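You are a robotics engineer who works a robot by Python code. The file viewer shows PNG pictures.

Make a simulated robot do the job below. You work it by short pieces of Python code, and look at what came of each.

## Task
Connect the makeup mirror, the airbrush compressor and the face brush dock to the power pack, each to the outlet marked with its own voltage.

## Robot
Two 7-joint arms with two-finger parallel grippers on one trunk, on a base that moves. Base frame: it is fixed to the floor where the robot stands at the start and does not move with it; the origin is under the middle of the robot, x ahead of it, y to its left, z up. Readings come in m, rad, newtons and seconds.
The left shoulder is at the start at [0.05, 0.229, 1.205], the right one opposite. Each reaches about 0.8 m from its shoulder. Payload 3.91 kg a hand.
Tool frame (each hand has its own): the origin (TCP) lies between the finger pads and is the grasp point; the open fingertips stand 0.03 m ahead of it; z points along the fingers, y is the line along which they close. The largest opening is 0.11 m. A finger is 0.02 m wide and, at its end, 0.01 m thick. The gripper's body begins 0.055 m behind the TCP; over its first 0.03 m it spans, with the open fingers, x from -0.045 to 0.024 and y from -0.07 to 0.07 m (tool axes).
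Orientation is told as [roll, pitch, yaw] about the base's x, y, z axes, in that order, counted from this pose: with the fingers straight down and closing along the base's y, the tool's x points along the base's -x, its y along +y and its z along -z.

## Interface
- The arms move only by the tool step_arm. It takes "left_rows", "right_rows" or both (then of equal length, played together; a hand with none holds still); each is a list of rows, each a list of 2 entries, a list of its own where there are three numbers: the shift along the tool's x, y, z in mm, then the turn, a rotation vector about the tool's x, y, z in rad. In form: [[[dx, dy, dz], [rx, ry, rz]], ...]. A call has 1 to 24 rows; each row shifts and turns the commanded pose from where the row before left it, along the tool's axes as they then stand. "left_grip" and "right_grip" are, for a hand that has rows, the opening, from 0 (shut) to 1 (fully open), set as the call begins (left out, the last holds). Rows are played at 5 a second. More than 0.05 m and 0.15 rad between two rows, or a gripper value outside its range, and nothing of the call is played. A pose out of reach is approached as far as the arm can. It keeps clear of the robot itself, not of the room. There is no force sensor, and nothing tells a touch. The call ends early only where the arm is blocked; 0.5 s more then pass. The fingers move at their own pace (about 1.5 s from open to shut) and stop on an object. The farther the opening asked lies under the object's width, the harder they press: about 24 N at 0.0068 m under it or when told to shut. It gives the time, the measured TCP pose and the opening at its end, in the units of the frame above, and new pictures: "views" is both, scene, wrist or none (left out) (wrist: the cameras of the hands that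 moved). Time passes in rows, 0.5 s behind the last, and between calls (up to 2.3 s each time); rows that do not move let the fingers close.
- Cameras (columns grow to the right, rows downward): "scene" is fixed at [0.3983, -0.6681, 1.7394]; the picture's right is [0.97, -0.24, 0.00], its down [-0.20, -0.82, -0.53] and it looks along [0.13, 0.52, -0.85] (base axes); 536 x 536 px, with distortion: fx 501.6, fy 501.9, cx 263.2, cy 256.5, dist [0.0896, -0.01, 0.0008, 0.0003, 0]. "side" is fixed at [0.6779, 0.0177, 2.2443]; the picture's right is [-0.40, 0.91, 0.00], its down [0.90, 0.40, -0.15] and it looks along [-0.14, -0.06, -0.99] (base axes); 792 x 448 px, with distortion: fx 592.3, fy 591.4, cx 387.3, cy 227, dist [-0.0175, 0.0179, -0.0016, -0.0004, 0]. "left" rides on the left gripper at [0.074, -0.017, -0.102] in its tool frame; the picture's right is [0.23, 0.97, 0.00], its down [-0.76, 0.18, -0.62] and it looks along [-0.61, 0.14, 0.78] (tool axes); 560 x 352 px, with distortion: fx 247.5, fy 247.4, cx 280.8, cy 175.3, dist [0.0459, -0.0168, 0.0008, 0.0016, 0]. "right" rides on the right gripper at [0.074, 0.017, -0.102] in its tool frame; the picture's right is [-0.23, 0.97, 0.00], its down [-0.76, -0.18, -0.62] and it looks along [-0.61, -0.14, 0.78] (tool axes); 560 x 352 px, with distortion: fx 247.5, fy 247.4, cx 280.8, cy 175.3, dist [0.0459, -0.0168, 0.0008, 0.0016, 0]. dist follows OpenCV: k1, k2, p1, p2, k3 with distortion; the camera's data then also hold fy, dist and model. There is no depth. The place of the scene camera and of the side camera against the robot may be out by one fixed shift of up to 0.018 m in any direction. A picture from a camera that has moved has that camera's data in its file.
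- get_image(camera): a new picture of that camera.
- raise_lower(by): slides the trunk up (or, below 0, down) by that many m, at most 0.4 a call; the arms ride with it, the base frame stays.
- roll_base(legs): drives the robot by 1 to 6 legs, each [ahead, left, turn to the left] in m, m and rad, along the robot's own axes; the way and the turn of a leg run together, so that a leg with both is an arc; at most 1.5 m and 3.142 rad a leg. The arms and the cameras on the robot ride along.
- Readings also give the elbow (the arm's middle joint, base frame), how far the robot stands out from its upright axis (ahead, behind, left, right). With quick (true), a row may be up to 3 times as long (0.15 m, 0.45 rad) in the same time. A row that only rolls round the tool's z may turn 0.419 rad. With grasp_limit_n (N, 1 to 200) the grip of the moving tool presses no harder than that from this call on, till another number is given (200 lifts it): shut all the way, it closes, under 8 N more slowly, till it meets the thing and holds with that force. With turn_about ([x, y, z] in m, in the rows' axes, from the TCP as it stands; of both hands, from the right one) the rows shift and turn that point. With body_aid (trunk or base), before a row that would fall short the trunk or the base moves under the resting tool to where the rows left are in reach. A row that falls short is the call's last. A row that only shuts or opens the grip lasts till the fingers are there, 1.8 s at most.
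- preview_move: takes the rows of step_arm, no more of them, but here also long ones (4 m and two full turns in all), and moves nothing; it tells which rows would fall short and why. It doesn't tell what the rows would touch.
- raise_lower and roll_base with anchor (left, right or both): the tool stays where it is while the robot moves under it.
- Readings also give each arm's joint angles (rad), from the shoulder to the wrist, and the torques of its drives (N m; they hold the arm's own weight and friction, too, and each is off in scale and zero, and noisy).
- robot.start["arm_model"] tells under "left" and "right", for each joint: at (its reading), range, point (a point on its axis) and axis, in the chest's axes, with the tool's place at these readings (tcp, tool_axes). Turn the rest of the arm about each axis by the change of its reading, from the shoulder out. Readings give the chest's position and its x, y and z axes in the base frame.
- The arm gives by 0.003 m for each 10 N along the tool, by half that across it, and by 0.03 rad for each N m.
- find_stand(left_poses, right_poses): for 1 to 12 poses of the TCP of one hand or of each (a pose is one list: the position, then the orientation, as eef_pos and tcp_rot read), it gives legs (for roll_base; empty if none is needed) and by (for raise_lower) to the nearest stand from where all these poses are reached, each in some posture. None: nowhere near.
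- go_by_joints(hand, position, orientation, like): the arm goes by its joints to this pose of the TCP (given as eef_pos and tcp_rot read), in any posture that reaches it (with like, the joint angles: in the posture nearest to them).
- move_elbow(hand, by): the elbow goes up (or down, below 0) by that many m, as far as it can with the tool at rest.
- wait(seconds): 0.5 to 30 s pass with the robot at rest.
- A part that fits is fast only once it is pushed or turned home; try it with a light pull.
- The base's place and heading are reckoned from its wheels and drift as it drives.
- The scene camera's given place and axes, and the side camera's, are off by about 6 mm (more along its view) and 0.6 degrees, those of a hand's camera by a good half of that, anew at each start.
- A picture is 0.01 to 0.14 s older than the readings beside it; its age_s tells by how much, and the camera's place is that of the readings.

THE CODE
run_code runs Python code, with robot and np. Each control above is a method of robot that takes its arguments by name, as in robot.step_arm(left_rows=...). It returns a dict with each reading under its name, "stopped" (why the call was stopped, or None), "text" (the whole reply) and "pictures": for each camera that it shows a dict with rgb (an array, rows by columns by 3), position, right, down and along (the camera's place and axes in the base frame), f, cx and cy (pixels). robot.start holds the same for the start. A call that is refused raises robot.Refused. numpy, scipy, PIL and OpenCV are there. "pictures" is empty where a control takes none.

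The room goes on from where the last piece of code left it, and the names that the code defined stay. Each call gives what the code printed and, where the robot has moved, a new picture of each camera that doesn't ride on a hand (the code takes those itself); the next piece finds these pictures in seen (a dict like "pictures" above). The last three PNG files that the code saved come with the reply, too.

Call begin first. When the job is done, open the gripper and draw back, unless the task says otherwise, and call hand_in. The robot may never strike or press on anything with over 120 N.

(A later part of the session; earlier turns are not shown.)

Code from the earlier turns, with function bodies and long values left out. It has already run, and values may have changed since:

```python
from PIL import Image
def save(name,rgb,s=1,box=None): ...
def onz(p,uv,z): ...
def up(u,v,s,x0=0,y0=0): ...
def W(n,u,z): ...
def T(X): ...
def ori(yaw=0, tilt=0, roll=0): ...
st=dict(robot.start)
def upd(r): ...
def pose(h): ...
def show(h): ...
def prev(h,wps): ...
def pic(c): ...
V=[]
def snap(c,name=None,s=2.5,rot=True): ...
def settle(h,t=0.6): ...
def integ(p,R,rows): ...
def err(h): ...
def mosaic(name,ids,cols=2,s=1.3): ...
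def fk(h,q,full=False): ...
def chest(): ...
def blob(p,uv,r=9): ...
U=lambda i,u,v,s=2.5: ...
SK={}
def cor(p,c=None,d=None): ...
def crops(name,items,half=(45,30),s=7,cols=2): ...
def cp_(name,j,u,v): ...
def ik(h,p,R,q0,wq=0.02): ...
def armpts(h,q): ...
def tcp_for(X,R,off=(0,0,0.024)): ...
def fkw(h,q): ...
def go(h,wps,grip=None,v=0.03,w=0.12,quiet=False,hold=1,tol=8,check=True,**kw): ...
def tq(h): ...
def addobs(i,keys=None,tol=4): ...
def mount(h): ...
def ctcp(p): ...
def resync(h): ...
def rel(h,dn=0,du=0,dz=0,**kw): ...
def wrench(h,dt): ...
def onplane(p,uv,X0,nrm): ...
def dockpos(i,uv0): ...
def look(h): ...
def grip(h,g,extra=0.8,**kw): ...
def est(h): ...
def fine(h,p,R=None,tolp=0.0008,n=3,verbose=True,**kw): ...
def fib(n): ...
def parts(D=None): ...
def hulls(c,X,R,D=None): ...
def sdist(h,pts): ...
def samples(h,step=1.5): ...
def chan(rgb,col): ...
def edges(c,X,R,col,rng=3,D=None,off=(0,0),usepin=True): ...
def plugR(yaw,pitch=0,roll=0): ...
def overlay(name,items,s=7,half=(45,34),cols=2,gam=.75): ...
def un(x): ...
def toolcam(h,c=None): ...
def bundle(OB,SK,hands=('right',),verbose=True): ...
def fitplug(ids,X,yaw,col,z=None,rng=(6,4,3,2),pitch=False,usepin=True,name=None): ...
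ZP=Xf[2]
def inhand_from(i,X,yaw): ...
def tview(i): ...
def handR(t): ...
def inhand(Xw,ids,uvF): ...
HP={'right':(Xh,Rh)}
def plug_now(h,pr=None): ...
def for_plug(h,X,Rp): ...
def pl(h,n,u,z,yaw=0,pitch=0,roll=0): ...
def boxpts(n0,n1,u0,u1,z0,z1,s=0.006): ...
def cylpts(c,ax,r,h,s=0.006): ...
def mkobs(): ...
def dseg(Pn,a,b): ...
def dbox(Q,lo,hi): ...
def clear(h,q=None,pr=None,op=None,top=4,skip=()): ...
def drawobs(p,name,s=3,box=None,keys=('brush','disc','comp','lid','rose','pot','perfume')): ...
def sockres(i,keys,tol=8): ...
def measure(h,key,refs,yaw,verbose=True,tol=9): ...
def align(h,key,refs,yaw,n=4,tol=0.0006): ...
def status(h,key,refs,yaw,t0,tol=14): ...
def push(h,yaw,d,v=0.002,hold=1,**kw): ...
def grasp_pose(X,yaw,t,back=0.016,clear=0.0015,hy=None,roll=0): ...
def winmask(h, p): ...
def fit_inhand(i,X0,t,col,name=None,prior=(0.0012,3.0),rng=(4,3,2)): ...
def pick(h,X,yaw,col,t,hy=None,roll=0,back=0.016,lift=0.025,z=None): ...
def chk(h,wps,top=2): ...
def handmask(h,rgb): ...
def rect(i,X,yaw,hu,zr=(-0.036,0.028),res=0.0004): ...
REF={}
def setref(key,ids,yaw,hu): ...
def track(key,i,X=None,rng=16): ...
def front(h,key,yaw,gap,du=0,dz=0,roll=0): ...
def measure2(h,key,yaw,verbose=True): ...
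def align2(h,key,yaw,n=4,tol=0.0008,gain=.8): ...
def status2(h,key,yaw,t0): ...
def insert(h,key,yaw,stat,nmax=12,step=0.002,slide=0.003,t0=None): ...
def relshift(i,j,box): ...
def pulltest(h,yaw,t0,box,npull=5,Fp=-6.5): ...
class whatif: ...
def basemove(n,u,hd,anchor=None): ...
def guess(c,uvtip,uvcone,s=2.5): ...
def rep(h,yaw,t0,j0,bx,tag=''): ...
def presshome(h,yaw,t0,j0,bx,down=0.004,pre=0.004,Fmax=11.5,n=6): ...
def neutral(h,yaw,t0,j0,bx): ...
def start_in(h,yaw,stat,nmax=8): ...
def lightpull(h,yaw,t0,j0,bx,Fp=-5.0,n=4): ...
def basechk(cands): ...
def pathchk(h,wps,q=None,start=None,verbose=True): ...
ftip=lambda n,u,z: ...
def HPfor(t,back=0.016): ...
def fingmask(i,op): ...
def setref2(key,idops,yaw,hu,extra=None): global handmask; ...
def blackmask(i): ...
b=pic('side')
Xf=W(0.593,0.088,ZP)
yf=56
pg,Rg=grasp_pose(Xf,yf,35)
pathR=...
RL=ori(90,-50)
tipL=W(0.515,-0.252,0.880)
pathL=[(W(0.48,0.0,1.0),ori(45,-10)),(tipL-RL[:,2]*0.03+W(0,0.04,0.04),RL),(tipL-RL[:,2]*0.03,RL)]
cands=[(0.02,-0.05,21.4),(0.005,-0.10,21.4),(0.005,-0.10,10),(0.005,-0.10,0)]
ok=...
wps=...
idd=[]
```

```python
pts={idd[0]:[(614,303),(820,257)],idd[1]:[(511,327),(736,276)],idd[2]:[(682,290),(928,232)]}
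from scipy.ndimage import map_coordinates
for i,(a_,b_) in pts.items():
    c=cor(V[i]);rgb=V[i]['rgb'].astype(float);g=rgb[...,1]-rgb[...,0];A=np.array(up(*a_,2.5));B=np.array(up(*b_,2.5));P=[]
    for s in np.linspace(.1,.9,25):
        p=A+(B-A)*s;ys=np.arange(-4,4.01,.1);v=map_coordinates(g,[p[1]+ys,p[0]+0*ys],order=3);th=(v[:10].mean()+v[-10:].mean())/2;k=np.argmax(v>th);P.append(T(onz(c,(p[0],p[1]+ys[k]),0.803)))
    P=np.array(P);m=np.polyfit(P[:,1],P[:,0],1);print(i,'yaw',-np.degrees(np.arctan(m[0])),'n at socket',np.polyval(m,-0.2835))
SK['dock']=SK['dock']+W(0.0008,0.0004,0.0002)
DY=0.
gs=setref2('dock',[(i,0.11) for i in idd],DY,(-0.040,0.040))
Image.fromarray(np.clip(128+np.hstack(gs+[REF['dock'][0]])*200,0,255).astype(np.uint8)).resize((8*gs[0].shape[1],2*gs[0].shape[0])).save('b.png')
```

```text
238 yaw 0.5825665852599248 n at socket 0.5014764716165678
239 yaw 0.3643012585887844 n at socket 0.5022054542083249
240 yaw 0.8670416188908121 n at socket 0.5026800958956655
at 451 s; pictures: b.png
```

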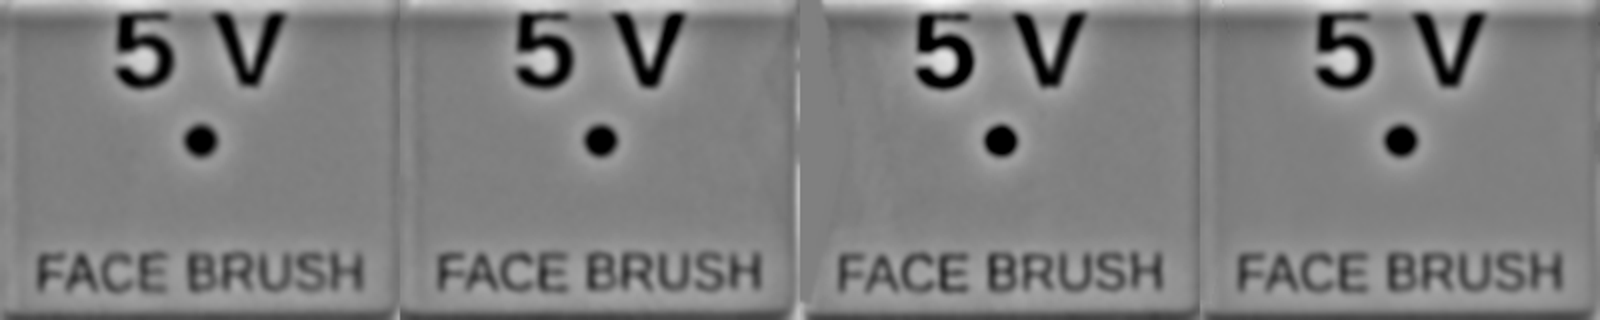

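```python
DY=0.5
gs=setref2('dock',[(i,0.11) for i in idd],DY,(-0.040,0.040))
wl=[(W(0.31,0.16,1.05),ori(10,3))];chk('left',wl);go('left',wl,v=0.02);print(clear('left',top=2))
pg,Rg=grasp_pose(Xf,yf,32)
wps=[(W(0.42,-0.29,0.93),ori(0,30)),(W(0.44,-0.17,0.96),ori(10,30)),(W(0.51,-0.03,0.96),ori(40,32)),(pg+[0,0,0.07],Rg)]
chk('right',wps)
for w_ in wps:
    go('right',[w_],v=0.02,w=0.1,grip=0.33,hold=1,quiet=True);c=clear('right',top=2);print(c)
    assert c[0][0]>20
go('right',[(pg+[0,0,0.04],Rg)],v=0.012,hold=3);print(clear('right',top=2))
i=look('right');save('a.png',V[i]['rgb'],2.5)
X,y=fitplug([i],Xf,yf,'red',z=ZP,rng=(10,6,4,3,2),name='b.png')
```

```text
[0.31 0.16 1.05] ikerr 0.000 [(81, 'upper', 'lwall'), (93, 'fore', 'lwall')] [ 1.7  1.2 -1.4  2.4 -1.3  1.7 -1.8]
left T [0.3097 0.1606 1.0477] yaw 10.1 tilt 3.0 roll 0.1 open 0.0217 elbowT [0.1653 0.4199 1.175 ] q [ 1.71  1.24 -1.38  2.38 -1.35  1.75 -1.81] chest z 1.1547 t 452.3
[(130, 'fore', 'lwall'), (150, 'upper', 'lwall')]
[ 0.42 -0.29  0.93] ikerr 0.000 [(41, 'fing', 'dock'), (60, 'motor', 'brush')] [ 1.4  1.  -1.6  2.3  0.8 -1.4  1.4]
[ 0.44 -0.17  0.96] ikerr 0.000 [(38, 'fing', 'brush'), (41, 'fing', 'brush')] [ 1.5  0.6 -1.6  2.2  1.  -1.5  1.4]
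[ 0.51 -0.03  0.96] ikerr 0.000 [(57, 'fing', 'brush'), (72, 'fing', 'dock')] [ 1.5  0.3 -1.6  1.7  1.1 -1.1  0.8]
[0.575 0.061 0.903] ikerr 0.000 [(13, 'fing', 'mirbase'), (18, 'fing', 'mirbase')] [ 1.4 -0.1 -1.5  1.   1.3 -0.9  0.1]
[(64, 'fing', 'dock'), (66, 'fing', 'brush')]
[(70, 'fing', 'brush'), (80, 'body', 'brush')]
[(104, 'fing', 'mirbase'), (110, 'fing', 'disc')]
[(40, 'fing', 'mirbase'), (49, 'body', 'disc')]
right T [0.5752 0.0619 0.8727] yaw 56.2 tilt 31.9 roll -0.1 open 0.0364 elbowT [ 0.3552 -0.2665  1.079 ] q [ 1.32 -0.11 -1.58  0.91  1.31 -0.88  0.09] chest z 1.1538 t 460.7
[(34, 'fing', 'mirbase'), (45, 'carr', 'mirbase')]
plug [0.596  0.091  0.8065] yaw 53.8 pitch 0.0 rms 0.24 n 62
at 461 s; pictures: scene, side, a.png, b.png
```

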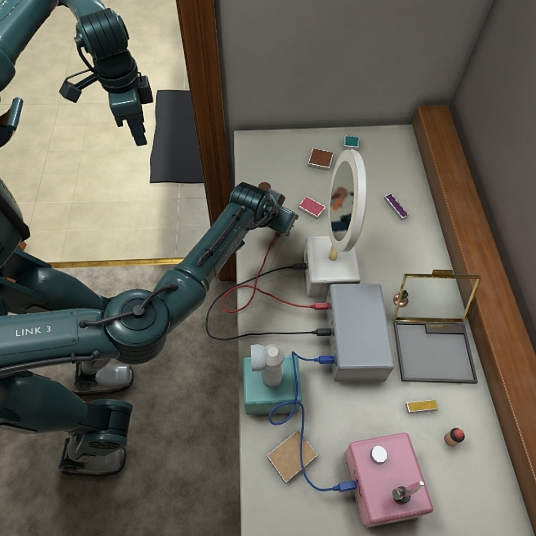

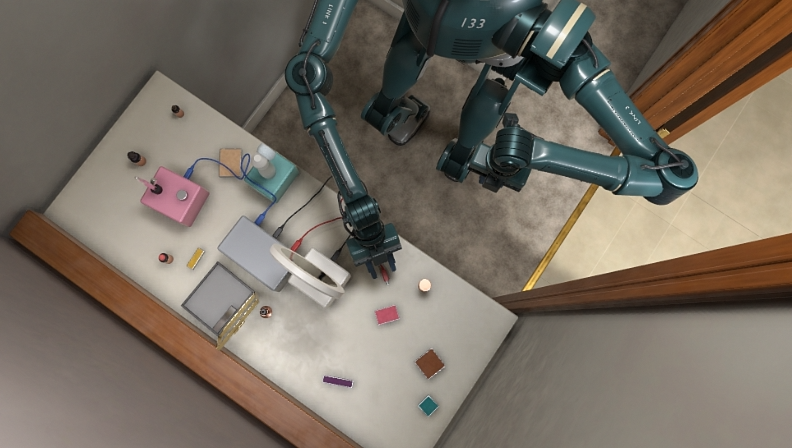

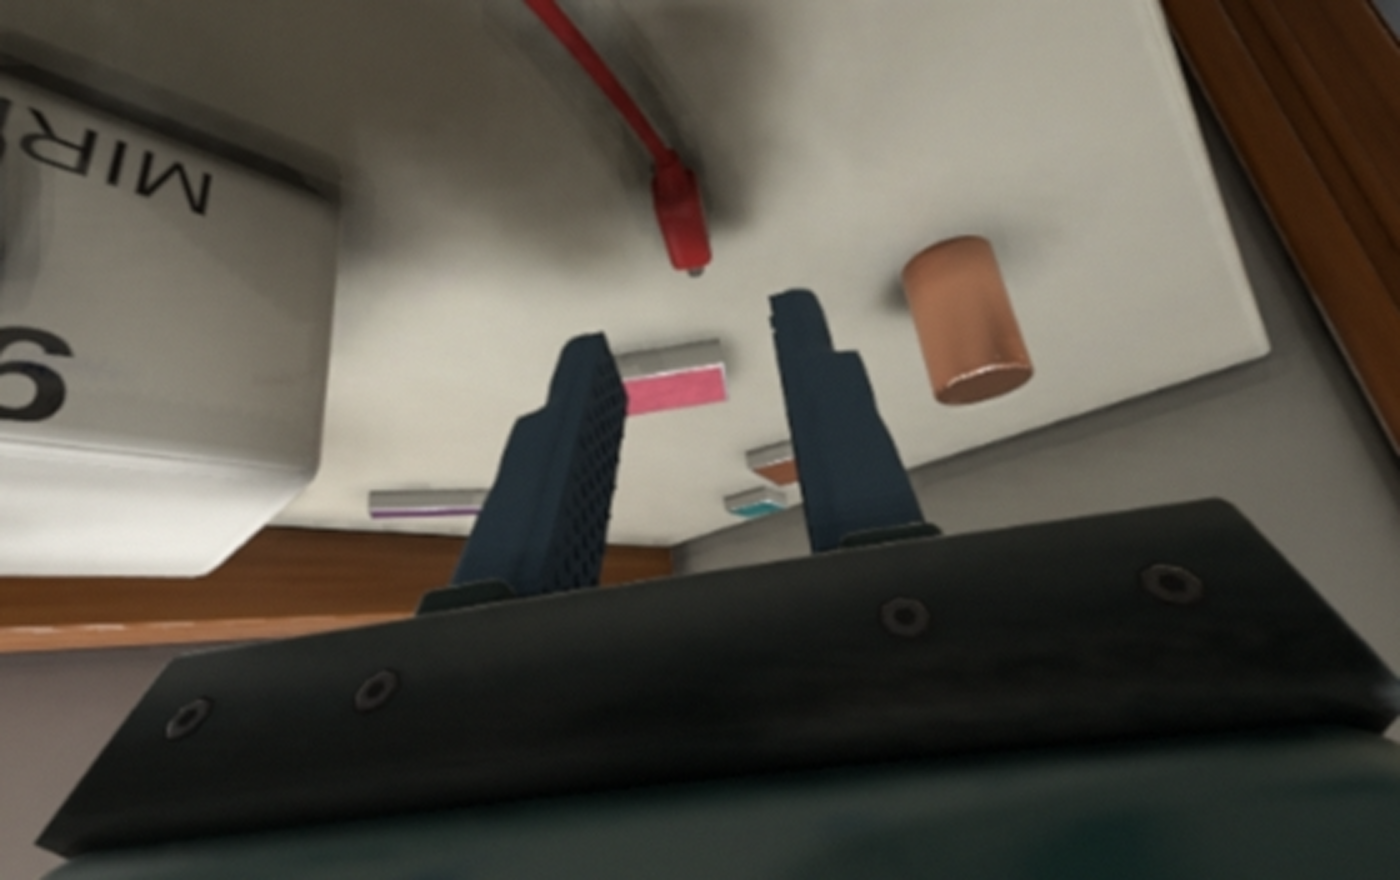

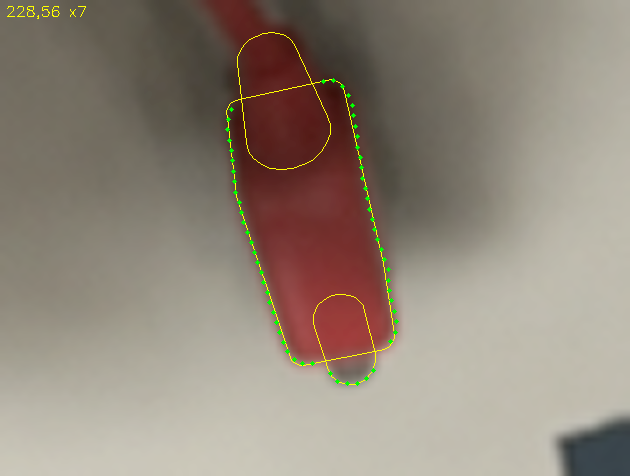

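```python
pg,Rg=grasp_pose(X,y,32);chk('right',[(pg,Rg)],top=3)
ii=pick('right',X,y,'red',32);print(HP['right'][0],clear('right',top=2))
```

```text
[0.577 0.065 0.833] ikerr 0.000 [(20, 'carr', 'mirbase'), (22, 'body', 'mirbase'), (32, 'carr', 'mirbase')] [ 1.3 -0.2 -1.6  0.8  1.3 -0.8  0.1]
fine 1 [-2.0678 -0.4428  0.011 ] [-0.0676 -0.3843  0.1359]
plug [0.5935 0.0907 0.8065] yaw 53.9 pitch 0.0 rms 0.32 n 61
at grasp [-0.5016  0.3436 -0.7016] [(22, 'carr', 'mirbase'), (24, 'body', 'mirbase')]
grip 0.0 t 465.3 0.0109 -> 0.0109
right T [0.5739 0.065  0.8583] yaw 54.1 tilt 32.3 roll -0.3 open 0.0109 elbowT [ 0.348  -0.2642  1.068 ] q [ 1.29 -0.13 -1.58  0.89  1.25 -0.86  0.14] chest z 1.1538 t 467.9
in hand [-14.5   0.   40.   32. ] -> [-14.7  -0.1  39.9  31.9] n 28
[-0.0147 -0.0001  0.0399] [(36, 'carr', 'mirbase'), (40, 'body', 'mirbase')]
at 468 s; pictures: scene, side, b.png, a.png
```

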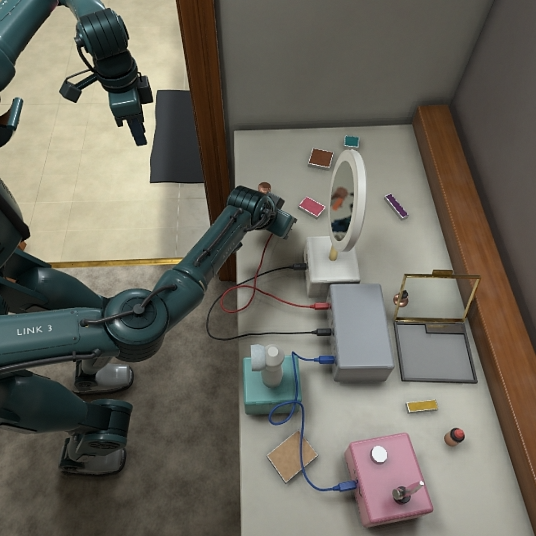

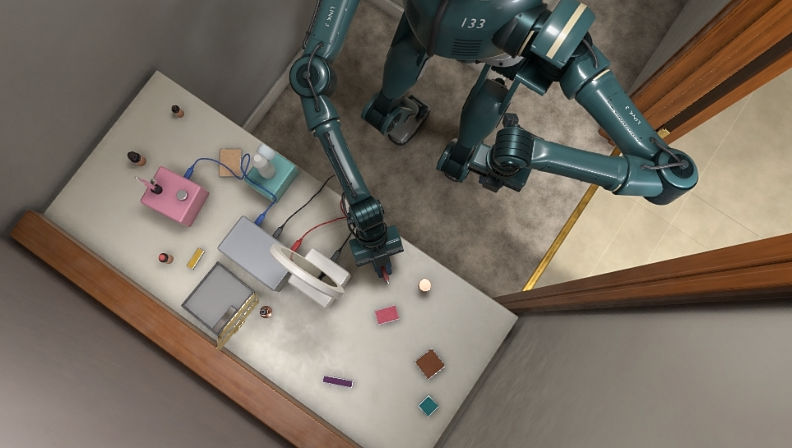

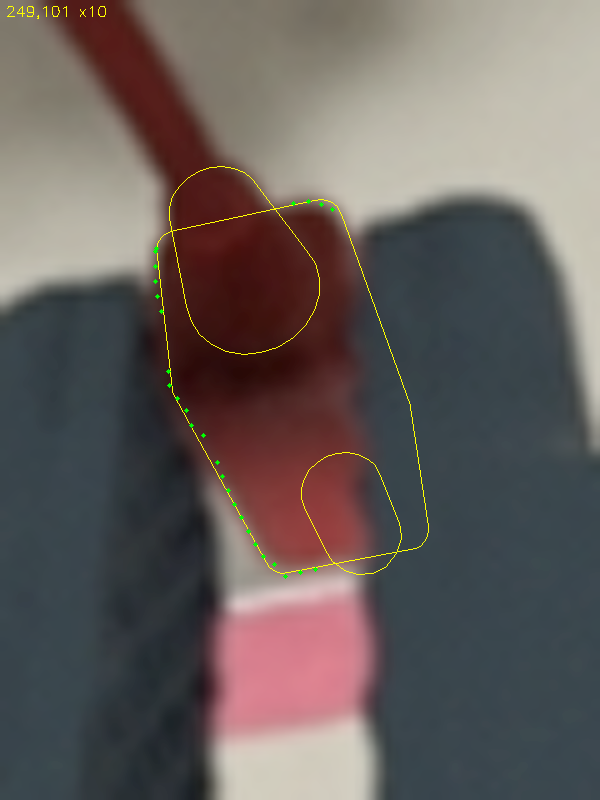

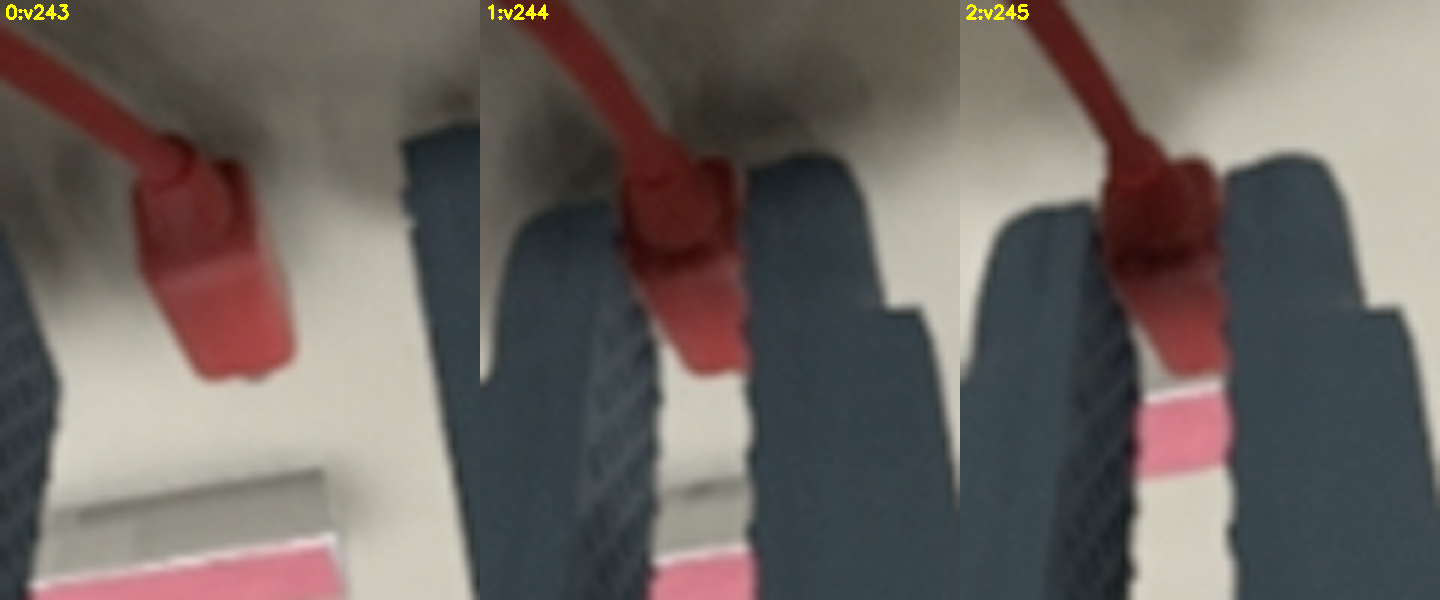

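```python
wps=[pl('right',0.56,0.06,0.90,48),pl('right',0.51,-0.03,0.94,30),pl('right',0.465,-0.13,0.94,12)]
chk('right',wps)
for w_ in wps: go('right',[w_],v=0.012,w=0.07,hold=1,quiet=True);print(clear('right',top=2))
upd(robot.wait(seconds=0.8))
i=look('right');save('a.png',V[i]['rgb'],2.5)
a=pic('scene');save('b.png',a['rgb'],5,box=(160,200,370,400))
```

```text
[0.537 0.035 0.926] ikerr 0.000 [(53, 'fing', 'mirbase'), (63, 'carr', 'mirbase')] [ 1.4  0.1 -1.6  1.3  1.2 -1.   0.5]
[ 0.481 -0.047  0.966] ikerr 0.000 [(92, 'fing', 'mirbase'), (104, 'body', 'disc')] [ 1.5  0.3 -1.5  1.8  1.  -1.3  1.1]
[ 0.432 -0.137  0.966] ikerr 0.000 [(107, 'body', 'brush'), (107, 'carr', 'brush')] [ 1.5  0.5 -1.6  2.2  0.9 -1.5  1.4]
[(75, 'fing', 'mirbase'), (80, 'body', 'disc')]
[(138, 'fing', 'mirbase'), (139, 'fore', 'brush')]
[(108, 'body', 'brush'), (108, 'carr', 'brush')]
at 475 s; pictures: scene, side, a.png, b.png
```

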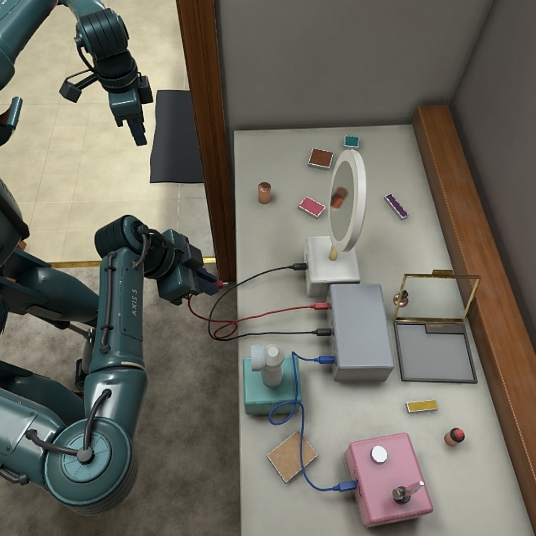

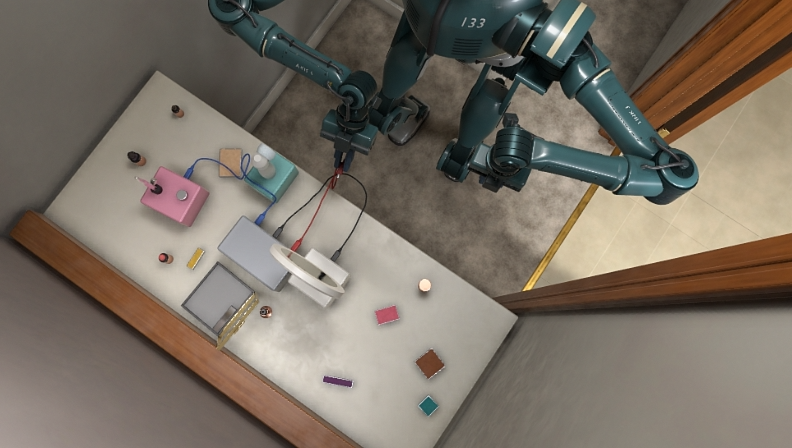

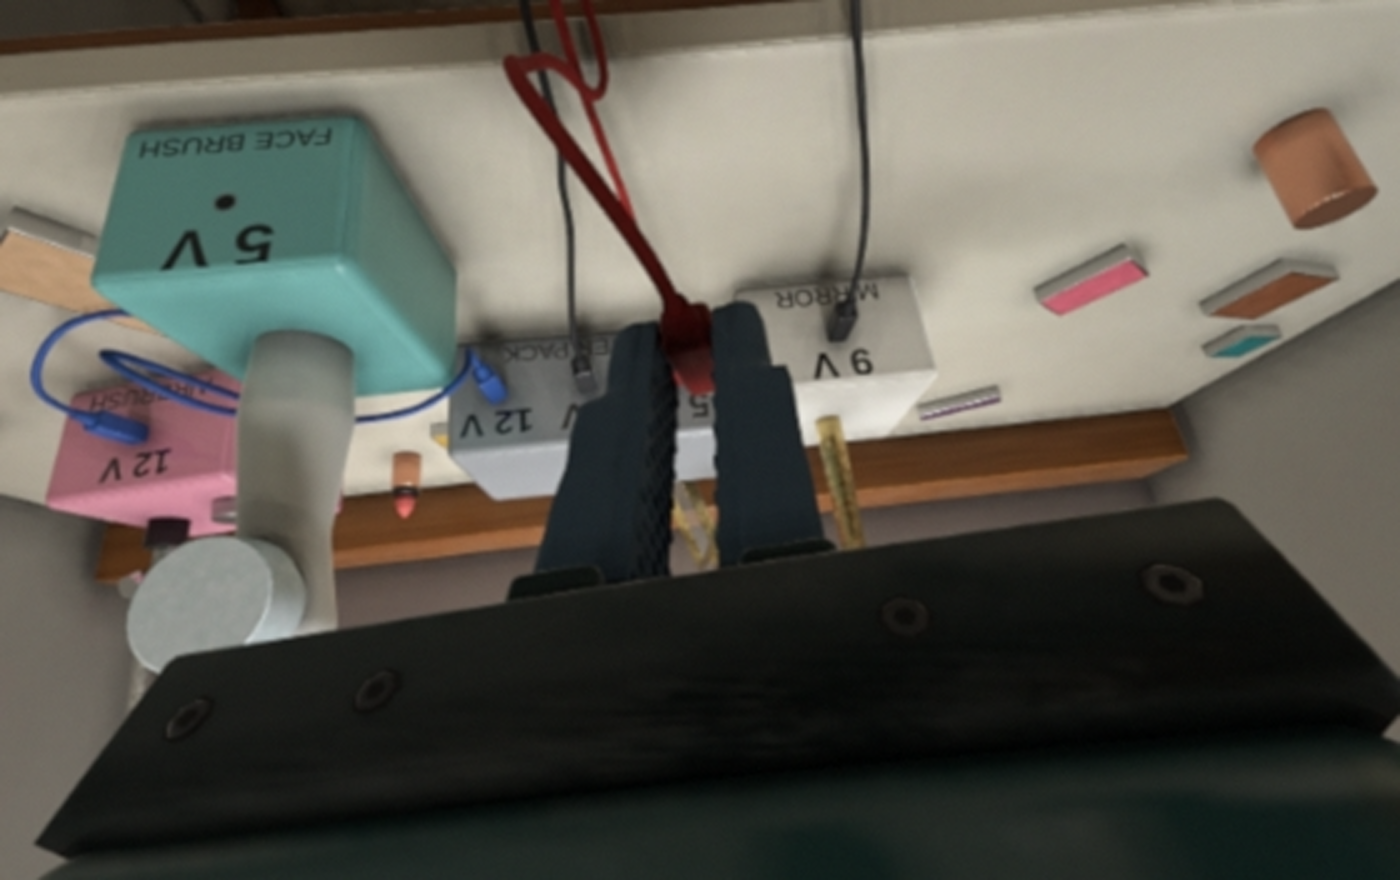

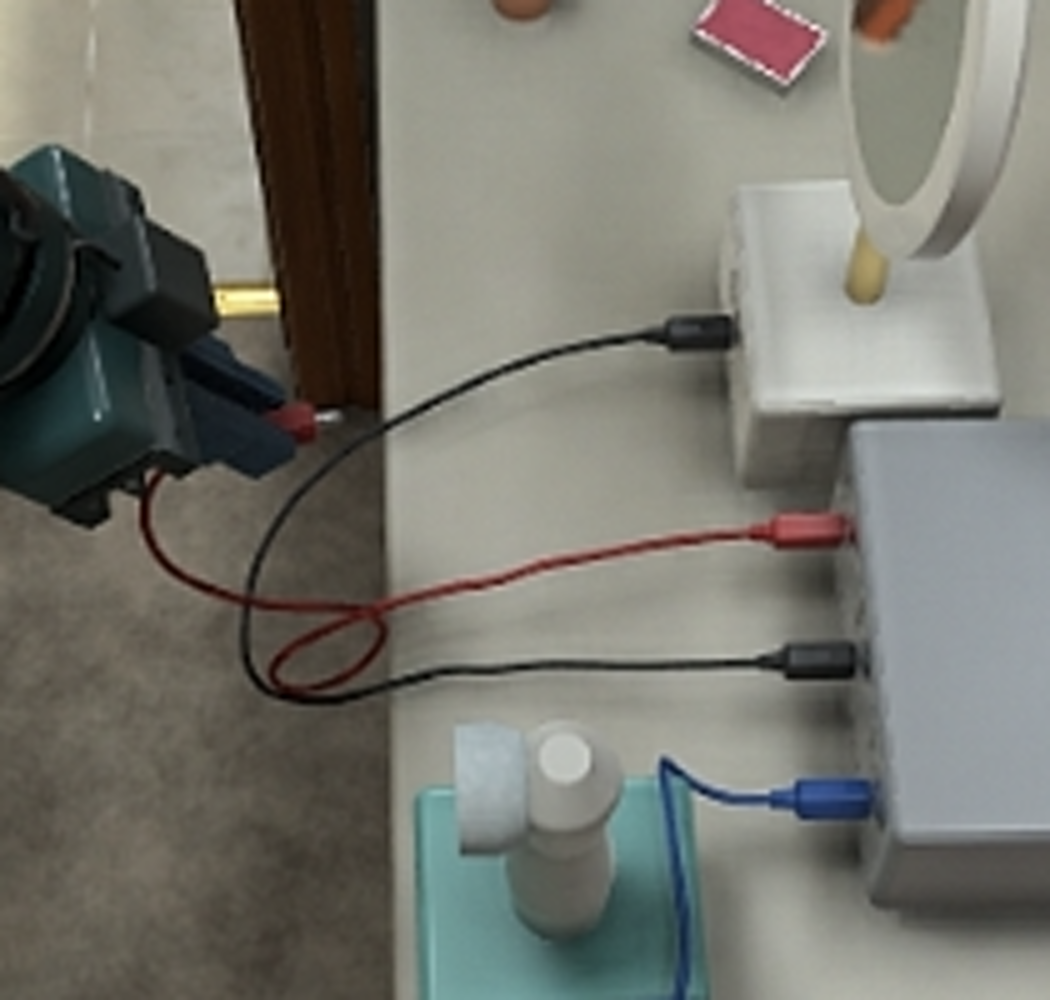

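```python
wps=[pl('right',0.455,-0.21,0.89,5,roll=6),front('right','dock',DY,0.035,dz=0.012,roll=12),front('right','dock',DY,0.016,roll=12)]
chk('right',wps)
for w_ in wps: go('right',[w_],v=0.01,w=0.05,hold=2,quiet=True);print(clear('right',top=2))
upd(robot.wait(seconds=0.6))
i=look('right');HPn=fit_inhand(i,HP['right'][0],31.9,'red',name='c.png',prior=(0.0008,1.5))
measure2('right','dock',DY)
save('a.png',V[i]['rgb'],2.5)
a=pic('scene');save('b.png',a['rgb'],5,box=(140,250,350,450))
```

```text
[ 0.422 -0.216  0.916] ikerr 0.000 [(52, 'fing', 'dock'), (69, 'fing', 'dock')] [ 1.4  0.8 -1.7  2.3  0.8 -1.3  1.5]
[ 0.426 -0.289  0.881] ikerr 0.000 [(43, 'fing', 'dock'), (44, 'fing', 'dock')] [ 1.3  1.1 -1.7  2.3  0.7 -1.   1.5]
[ 0.445 -0.289  0.869] ikerr 0.000 [(24, 'fing', 'dock'), (46, 'motor', 'brush')] [ 1.3  1.1 -1.7  2.2  0.7 -1.   1.5]
[(53, 'fing', 'dock'), (70, 'motor', 'brush')]
[(42, 'fing', 'dock'), (54, 'upper', 'rwall')]
[(24, 'fing', 'dock'), (47, 'motor', 'brush')]
in hand [-14.7   0.   39.9  31.9] -> [-14.5  -0.2  40.1  32.7] n 22
248 ncc 0.94 face [-0.4  0.3] lat err u,z [-1.  -0.8] body gap 15.8 axis yaw 0.0 pitch 0.4
at 482 s; pictures: scene, side, c.png, a.png, b.png
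```

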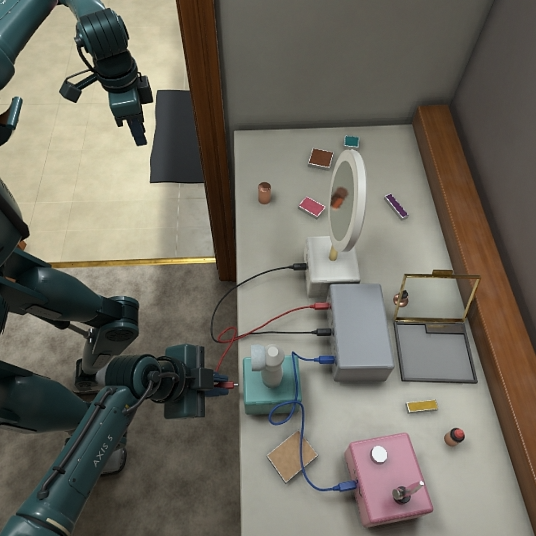

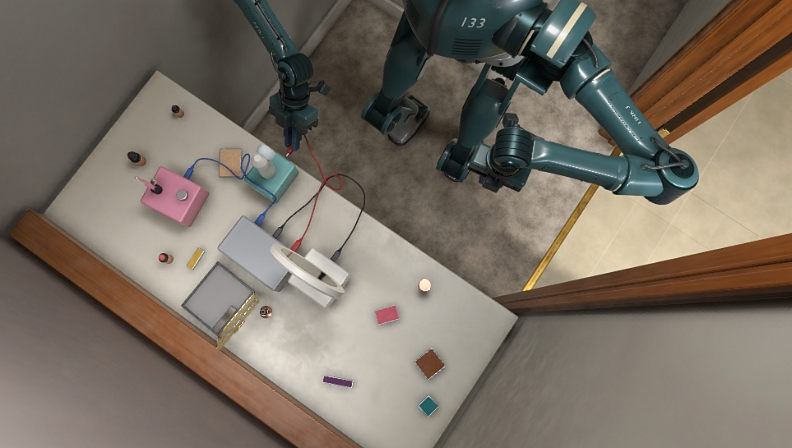

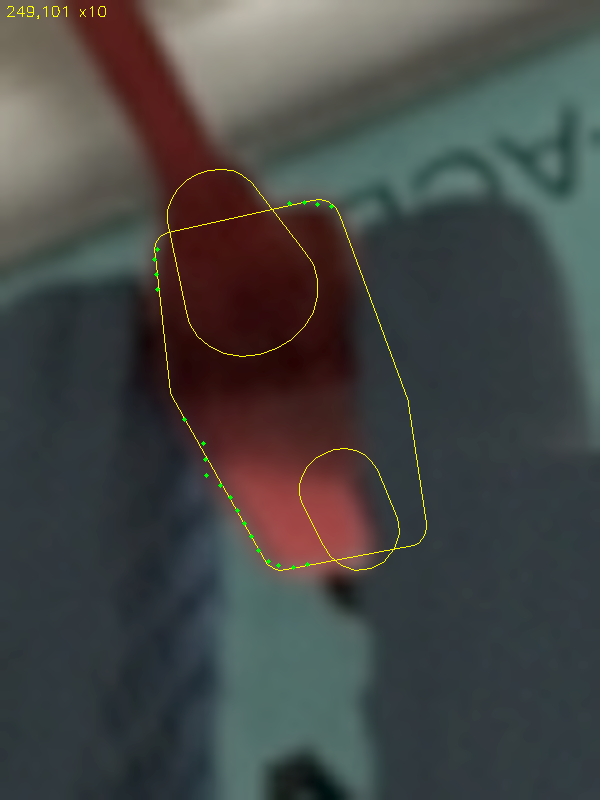

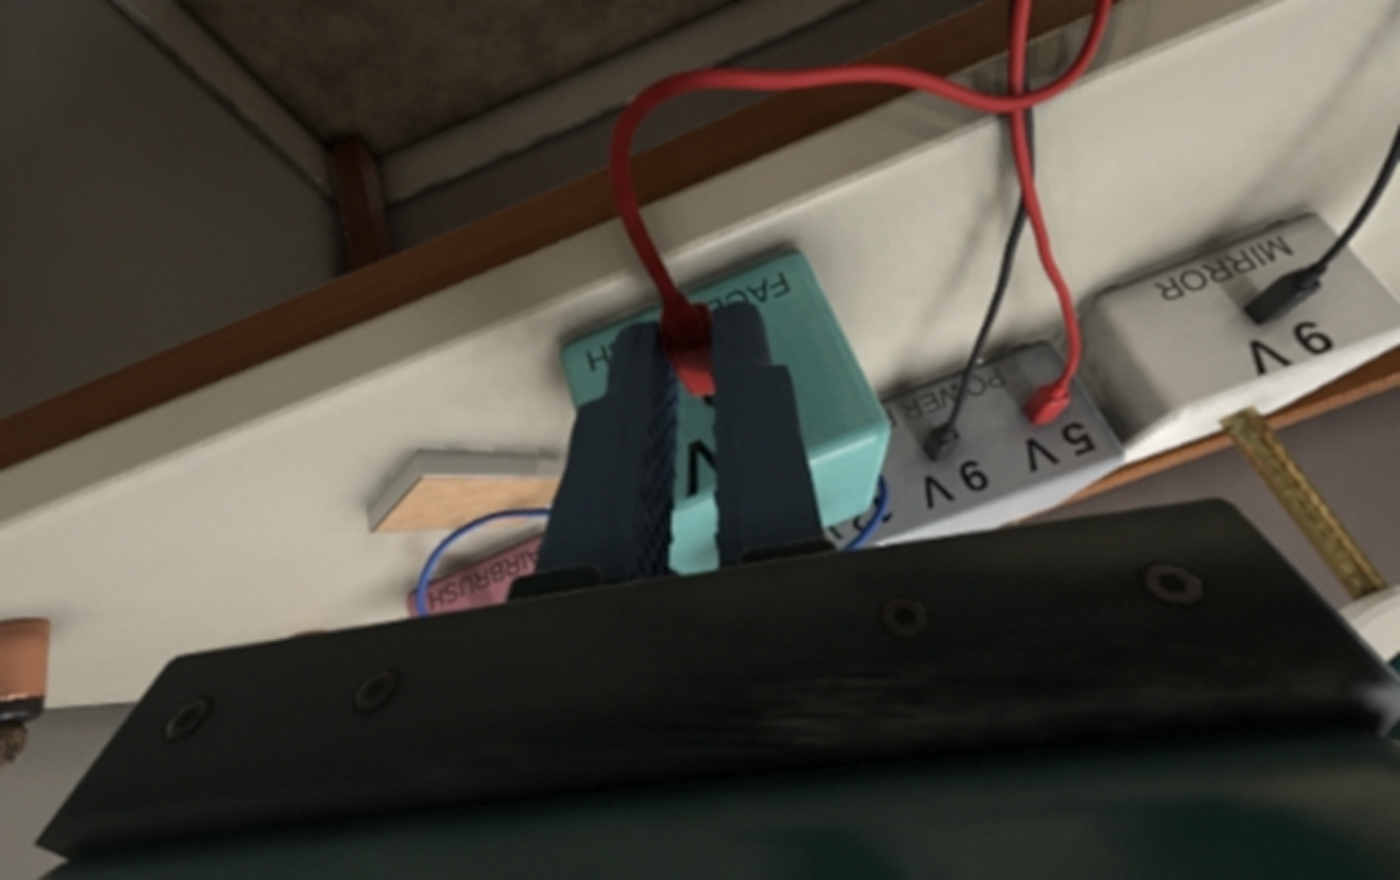

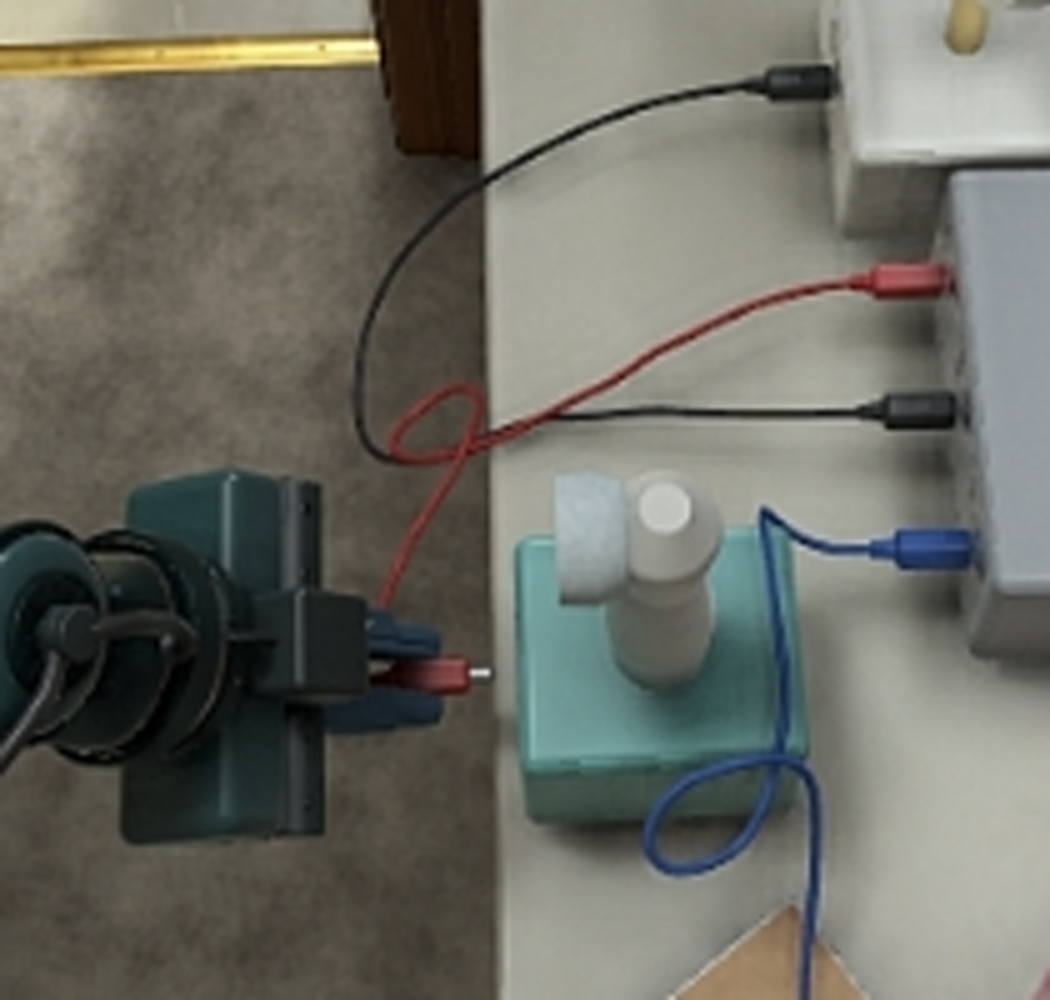

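```python
RL=ori(90,-50);tipL=W(0.514,-0.2545,0.880);tl=lambda dn,du,dz:(tipL+W(dn,du,dz)-RL[:,2]*0.03,RL)
resync('left')
wl=[(W(0.44,0.05,1.02),ori(45,-10)),(W(0.51,-0.08,0.98),ori(85,-40)),tl(0,0.04,0.035),tl(0,0.005,0.015)]
grip('left',0.0,extra=0.2)
chk('left',wl)
for w_ in wl:
    go('left',[w_],v=0.015,w=0.08,hold=2,quiet=True);c=clear('left',top=3);print(c,T(st['left_elbow']),st['chest position'][2])
show('left');show('right')
i=look('left');save('a.png',V[i]['rgb'],2.5)
i=look('right');save('c.png',V[i]['rgb'],2)
b=pic('side');save('b.png',b['rgb'],5,box=(200,90,400,260))
```

```text
Traceback (most recent call last):
  File "code129", line 4, in <module>
    grip('left',0.0,extra=0.2)
    ~~~~^^^^^^^^^^^^^^^^^^^^^^
  File "code24", line 5, in grip
    if extra: upd(robot.wait(seconds=extra))
                  ~~~~~~~~~~^^^^^^^^^^^^^^^
Refused: 0.2 is not a number from 0.5 to 30
at 483 s; pictures: scene, side
```

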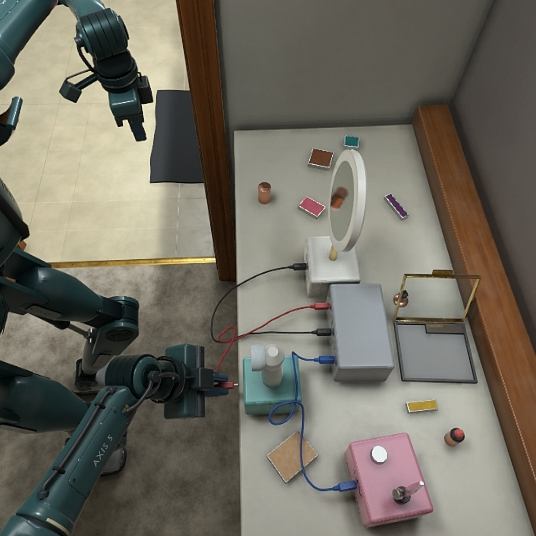

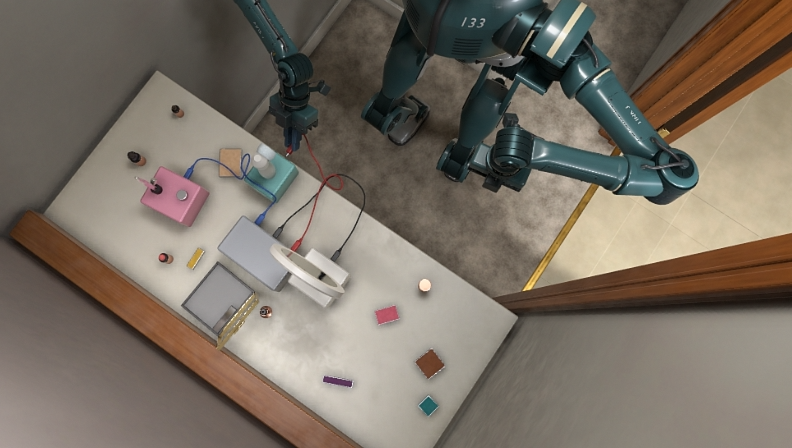

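```python
upd(robot.wait(seconds=0.5))
chk('left',wl)
for w_ in wl:
    go('left',[w_],v=0.015,w=0.08,hold=2,quiet=True);c=clear('left',top=3);print(c,T(st['left_elbow']),st['chest position'][2])
    assert all(x[0]>18 for x in c if x[2]=='lwall')
show('left');show('right')
i=look('left');save('a.png',V[i]['rgb'],2.5)
i=look('right');save('c.png',V[i]['rgb'],2)
a=pic('scene');save('b.png',a['rgb'],5,box=(140,250,350,450))
```

```text
[0.44 0.05 1.02] ikerr 0.000 [(49, 'upper', 'lwall'), (52, 'upper', 'lwall')] [ 1.7  0.7 -1.5  1.8 -1.3  1.6 -1.3]
[ 0.51 -0.08  0.98] ikerr 0.000 [(52, 'upper', 'lwall'), (58, 'upper', 'lwall')] [ 1.4  0.5 -1.4  1.5 -1.2  1.1 -0.8]
[ 0.514 -0.192  0.934] ikerr 0.000 [(45, 'fing', 'brush'), (48, 'fing', 'dock')] [ 1.3  0.3 -1.5  1.3 -1.3  0.8 -0.8]
[ 0.514 -0.227  0.914] ikerr 0.000 [(13, 'fing', 'brush'), (14, 'fing', 'dock')] [ 1.3  0.2 -1.5  1.2 -1.3  0.8 -0.8]
[(49, 'upper', 'lwall'), (62, 'fore', 'lwall'), (158, 'body', 'disc')] [0.2985 0.3196 1.1741] 1.1562
[(76, 'upper', 'lwall'), (82, 'body', 'disc'), (85, 'carr', 'disc')] [0.326  0.2703 1.1109] 1.1562
[(48, 'fing', 'brush'), (53, 'fing', 'dock'), (84, 'body', 'disc')] [0.3384 0.2018 1.0731] 1.1562
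[(16, 'fing', 'brush'), (17, 'fing', 'dock'), (63, 'body', 'brush')] [0.3447 0.1651 1.0601] 1.1562
left T [ 0.5139 -0.2252  0.9169] yaw 89.9 tilt -49.7 roll 0.2 open 0.0001 elbowT [0.3447 0.1651 1.0601] q [ 1.25  0.17 -1.45  1.22 -1.32  0.82 -0.78] chest z 1.1562 t 492.0
right T [ 0.4456 -0.2884  0.8698] yaw -6.7 tilt 31.5 roll 13.9 open 0.0109 elbowT [ 0.2149 -0.5836  1.0978] q [ 1.24  1.06 -1.67  2.19  0.67 -1.01  1.45] chest z 1.1562 t 492.0
at 492 s; pictures: scene, side, a.png, c.png, b.png
```

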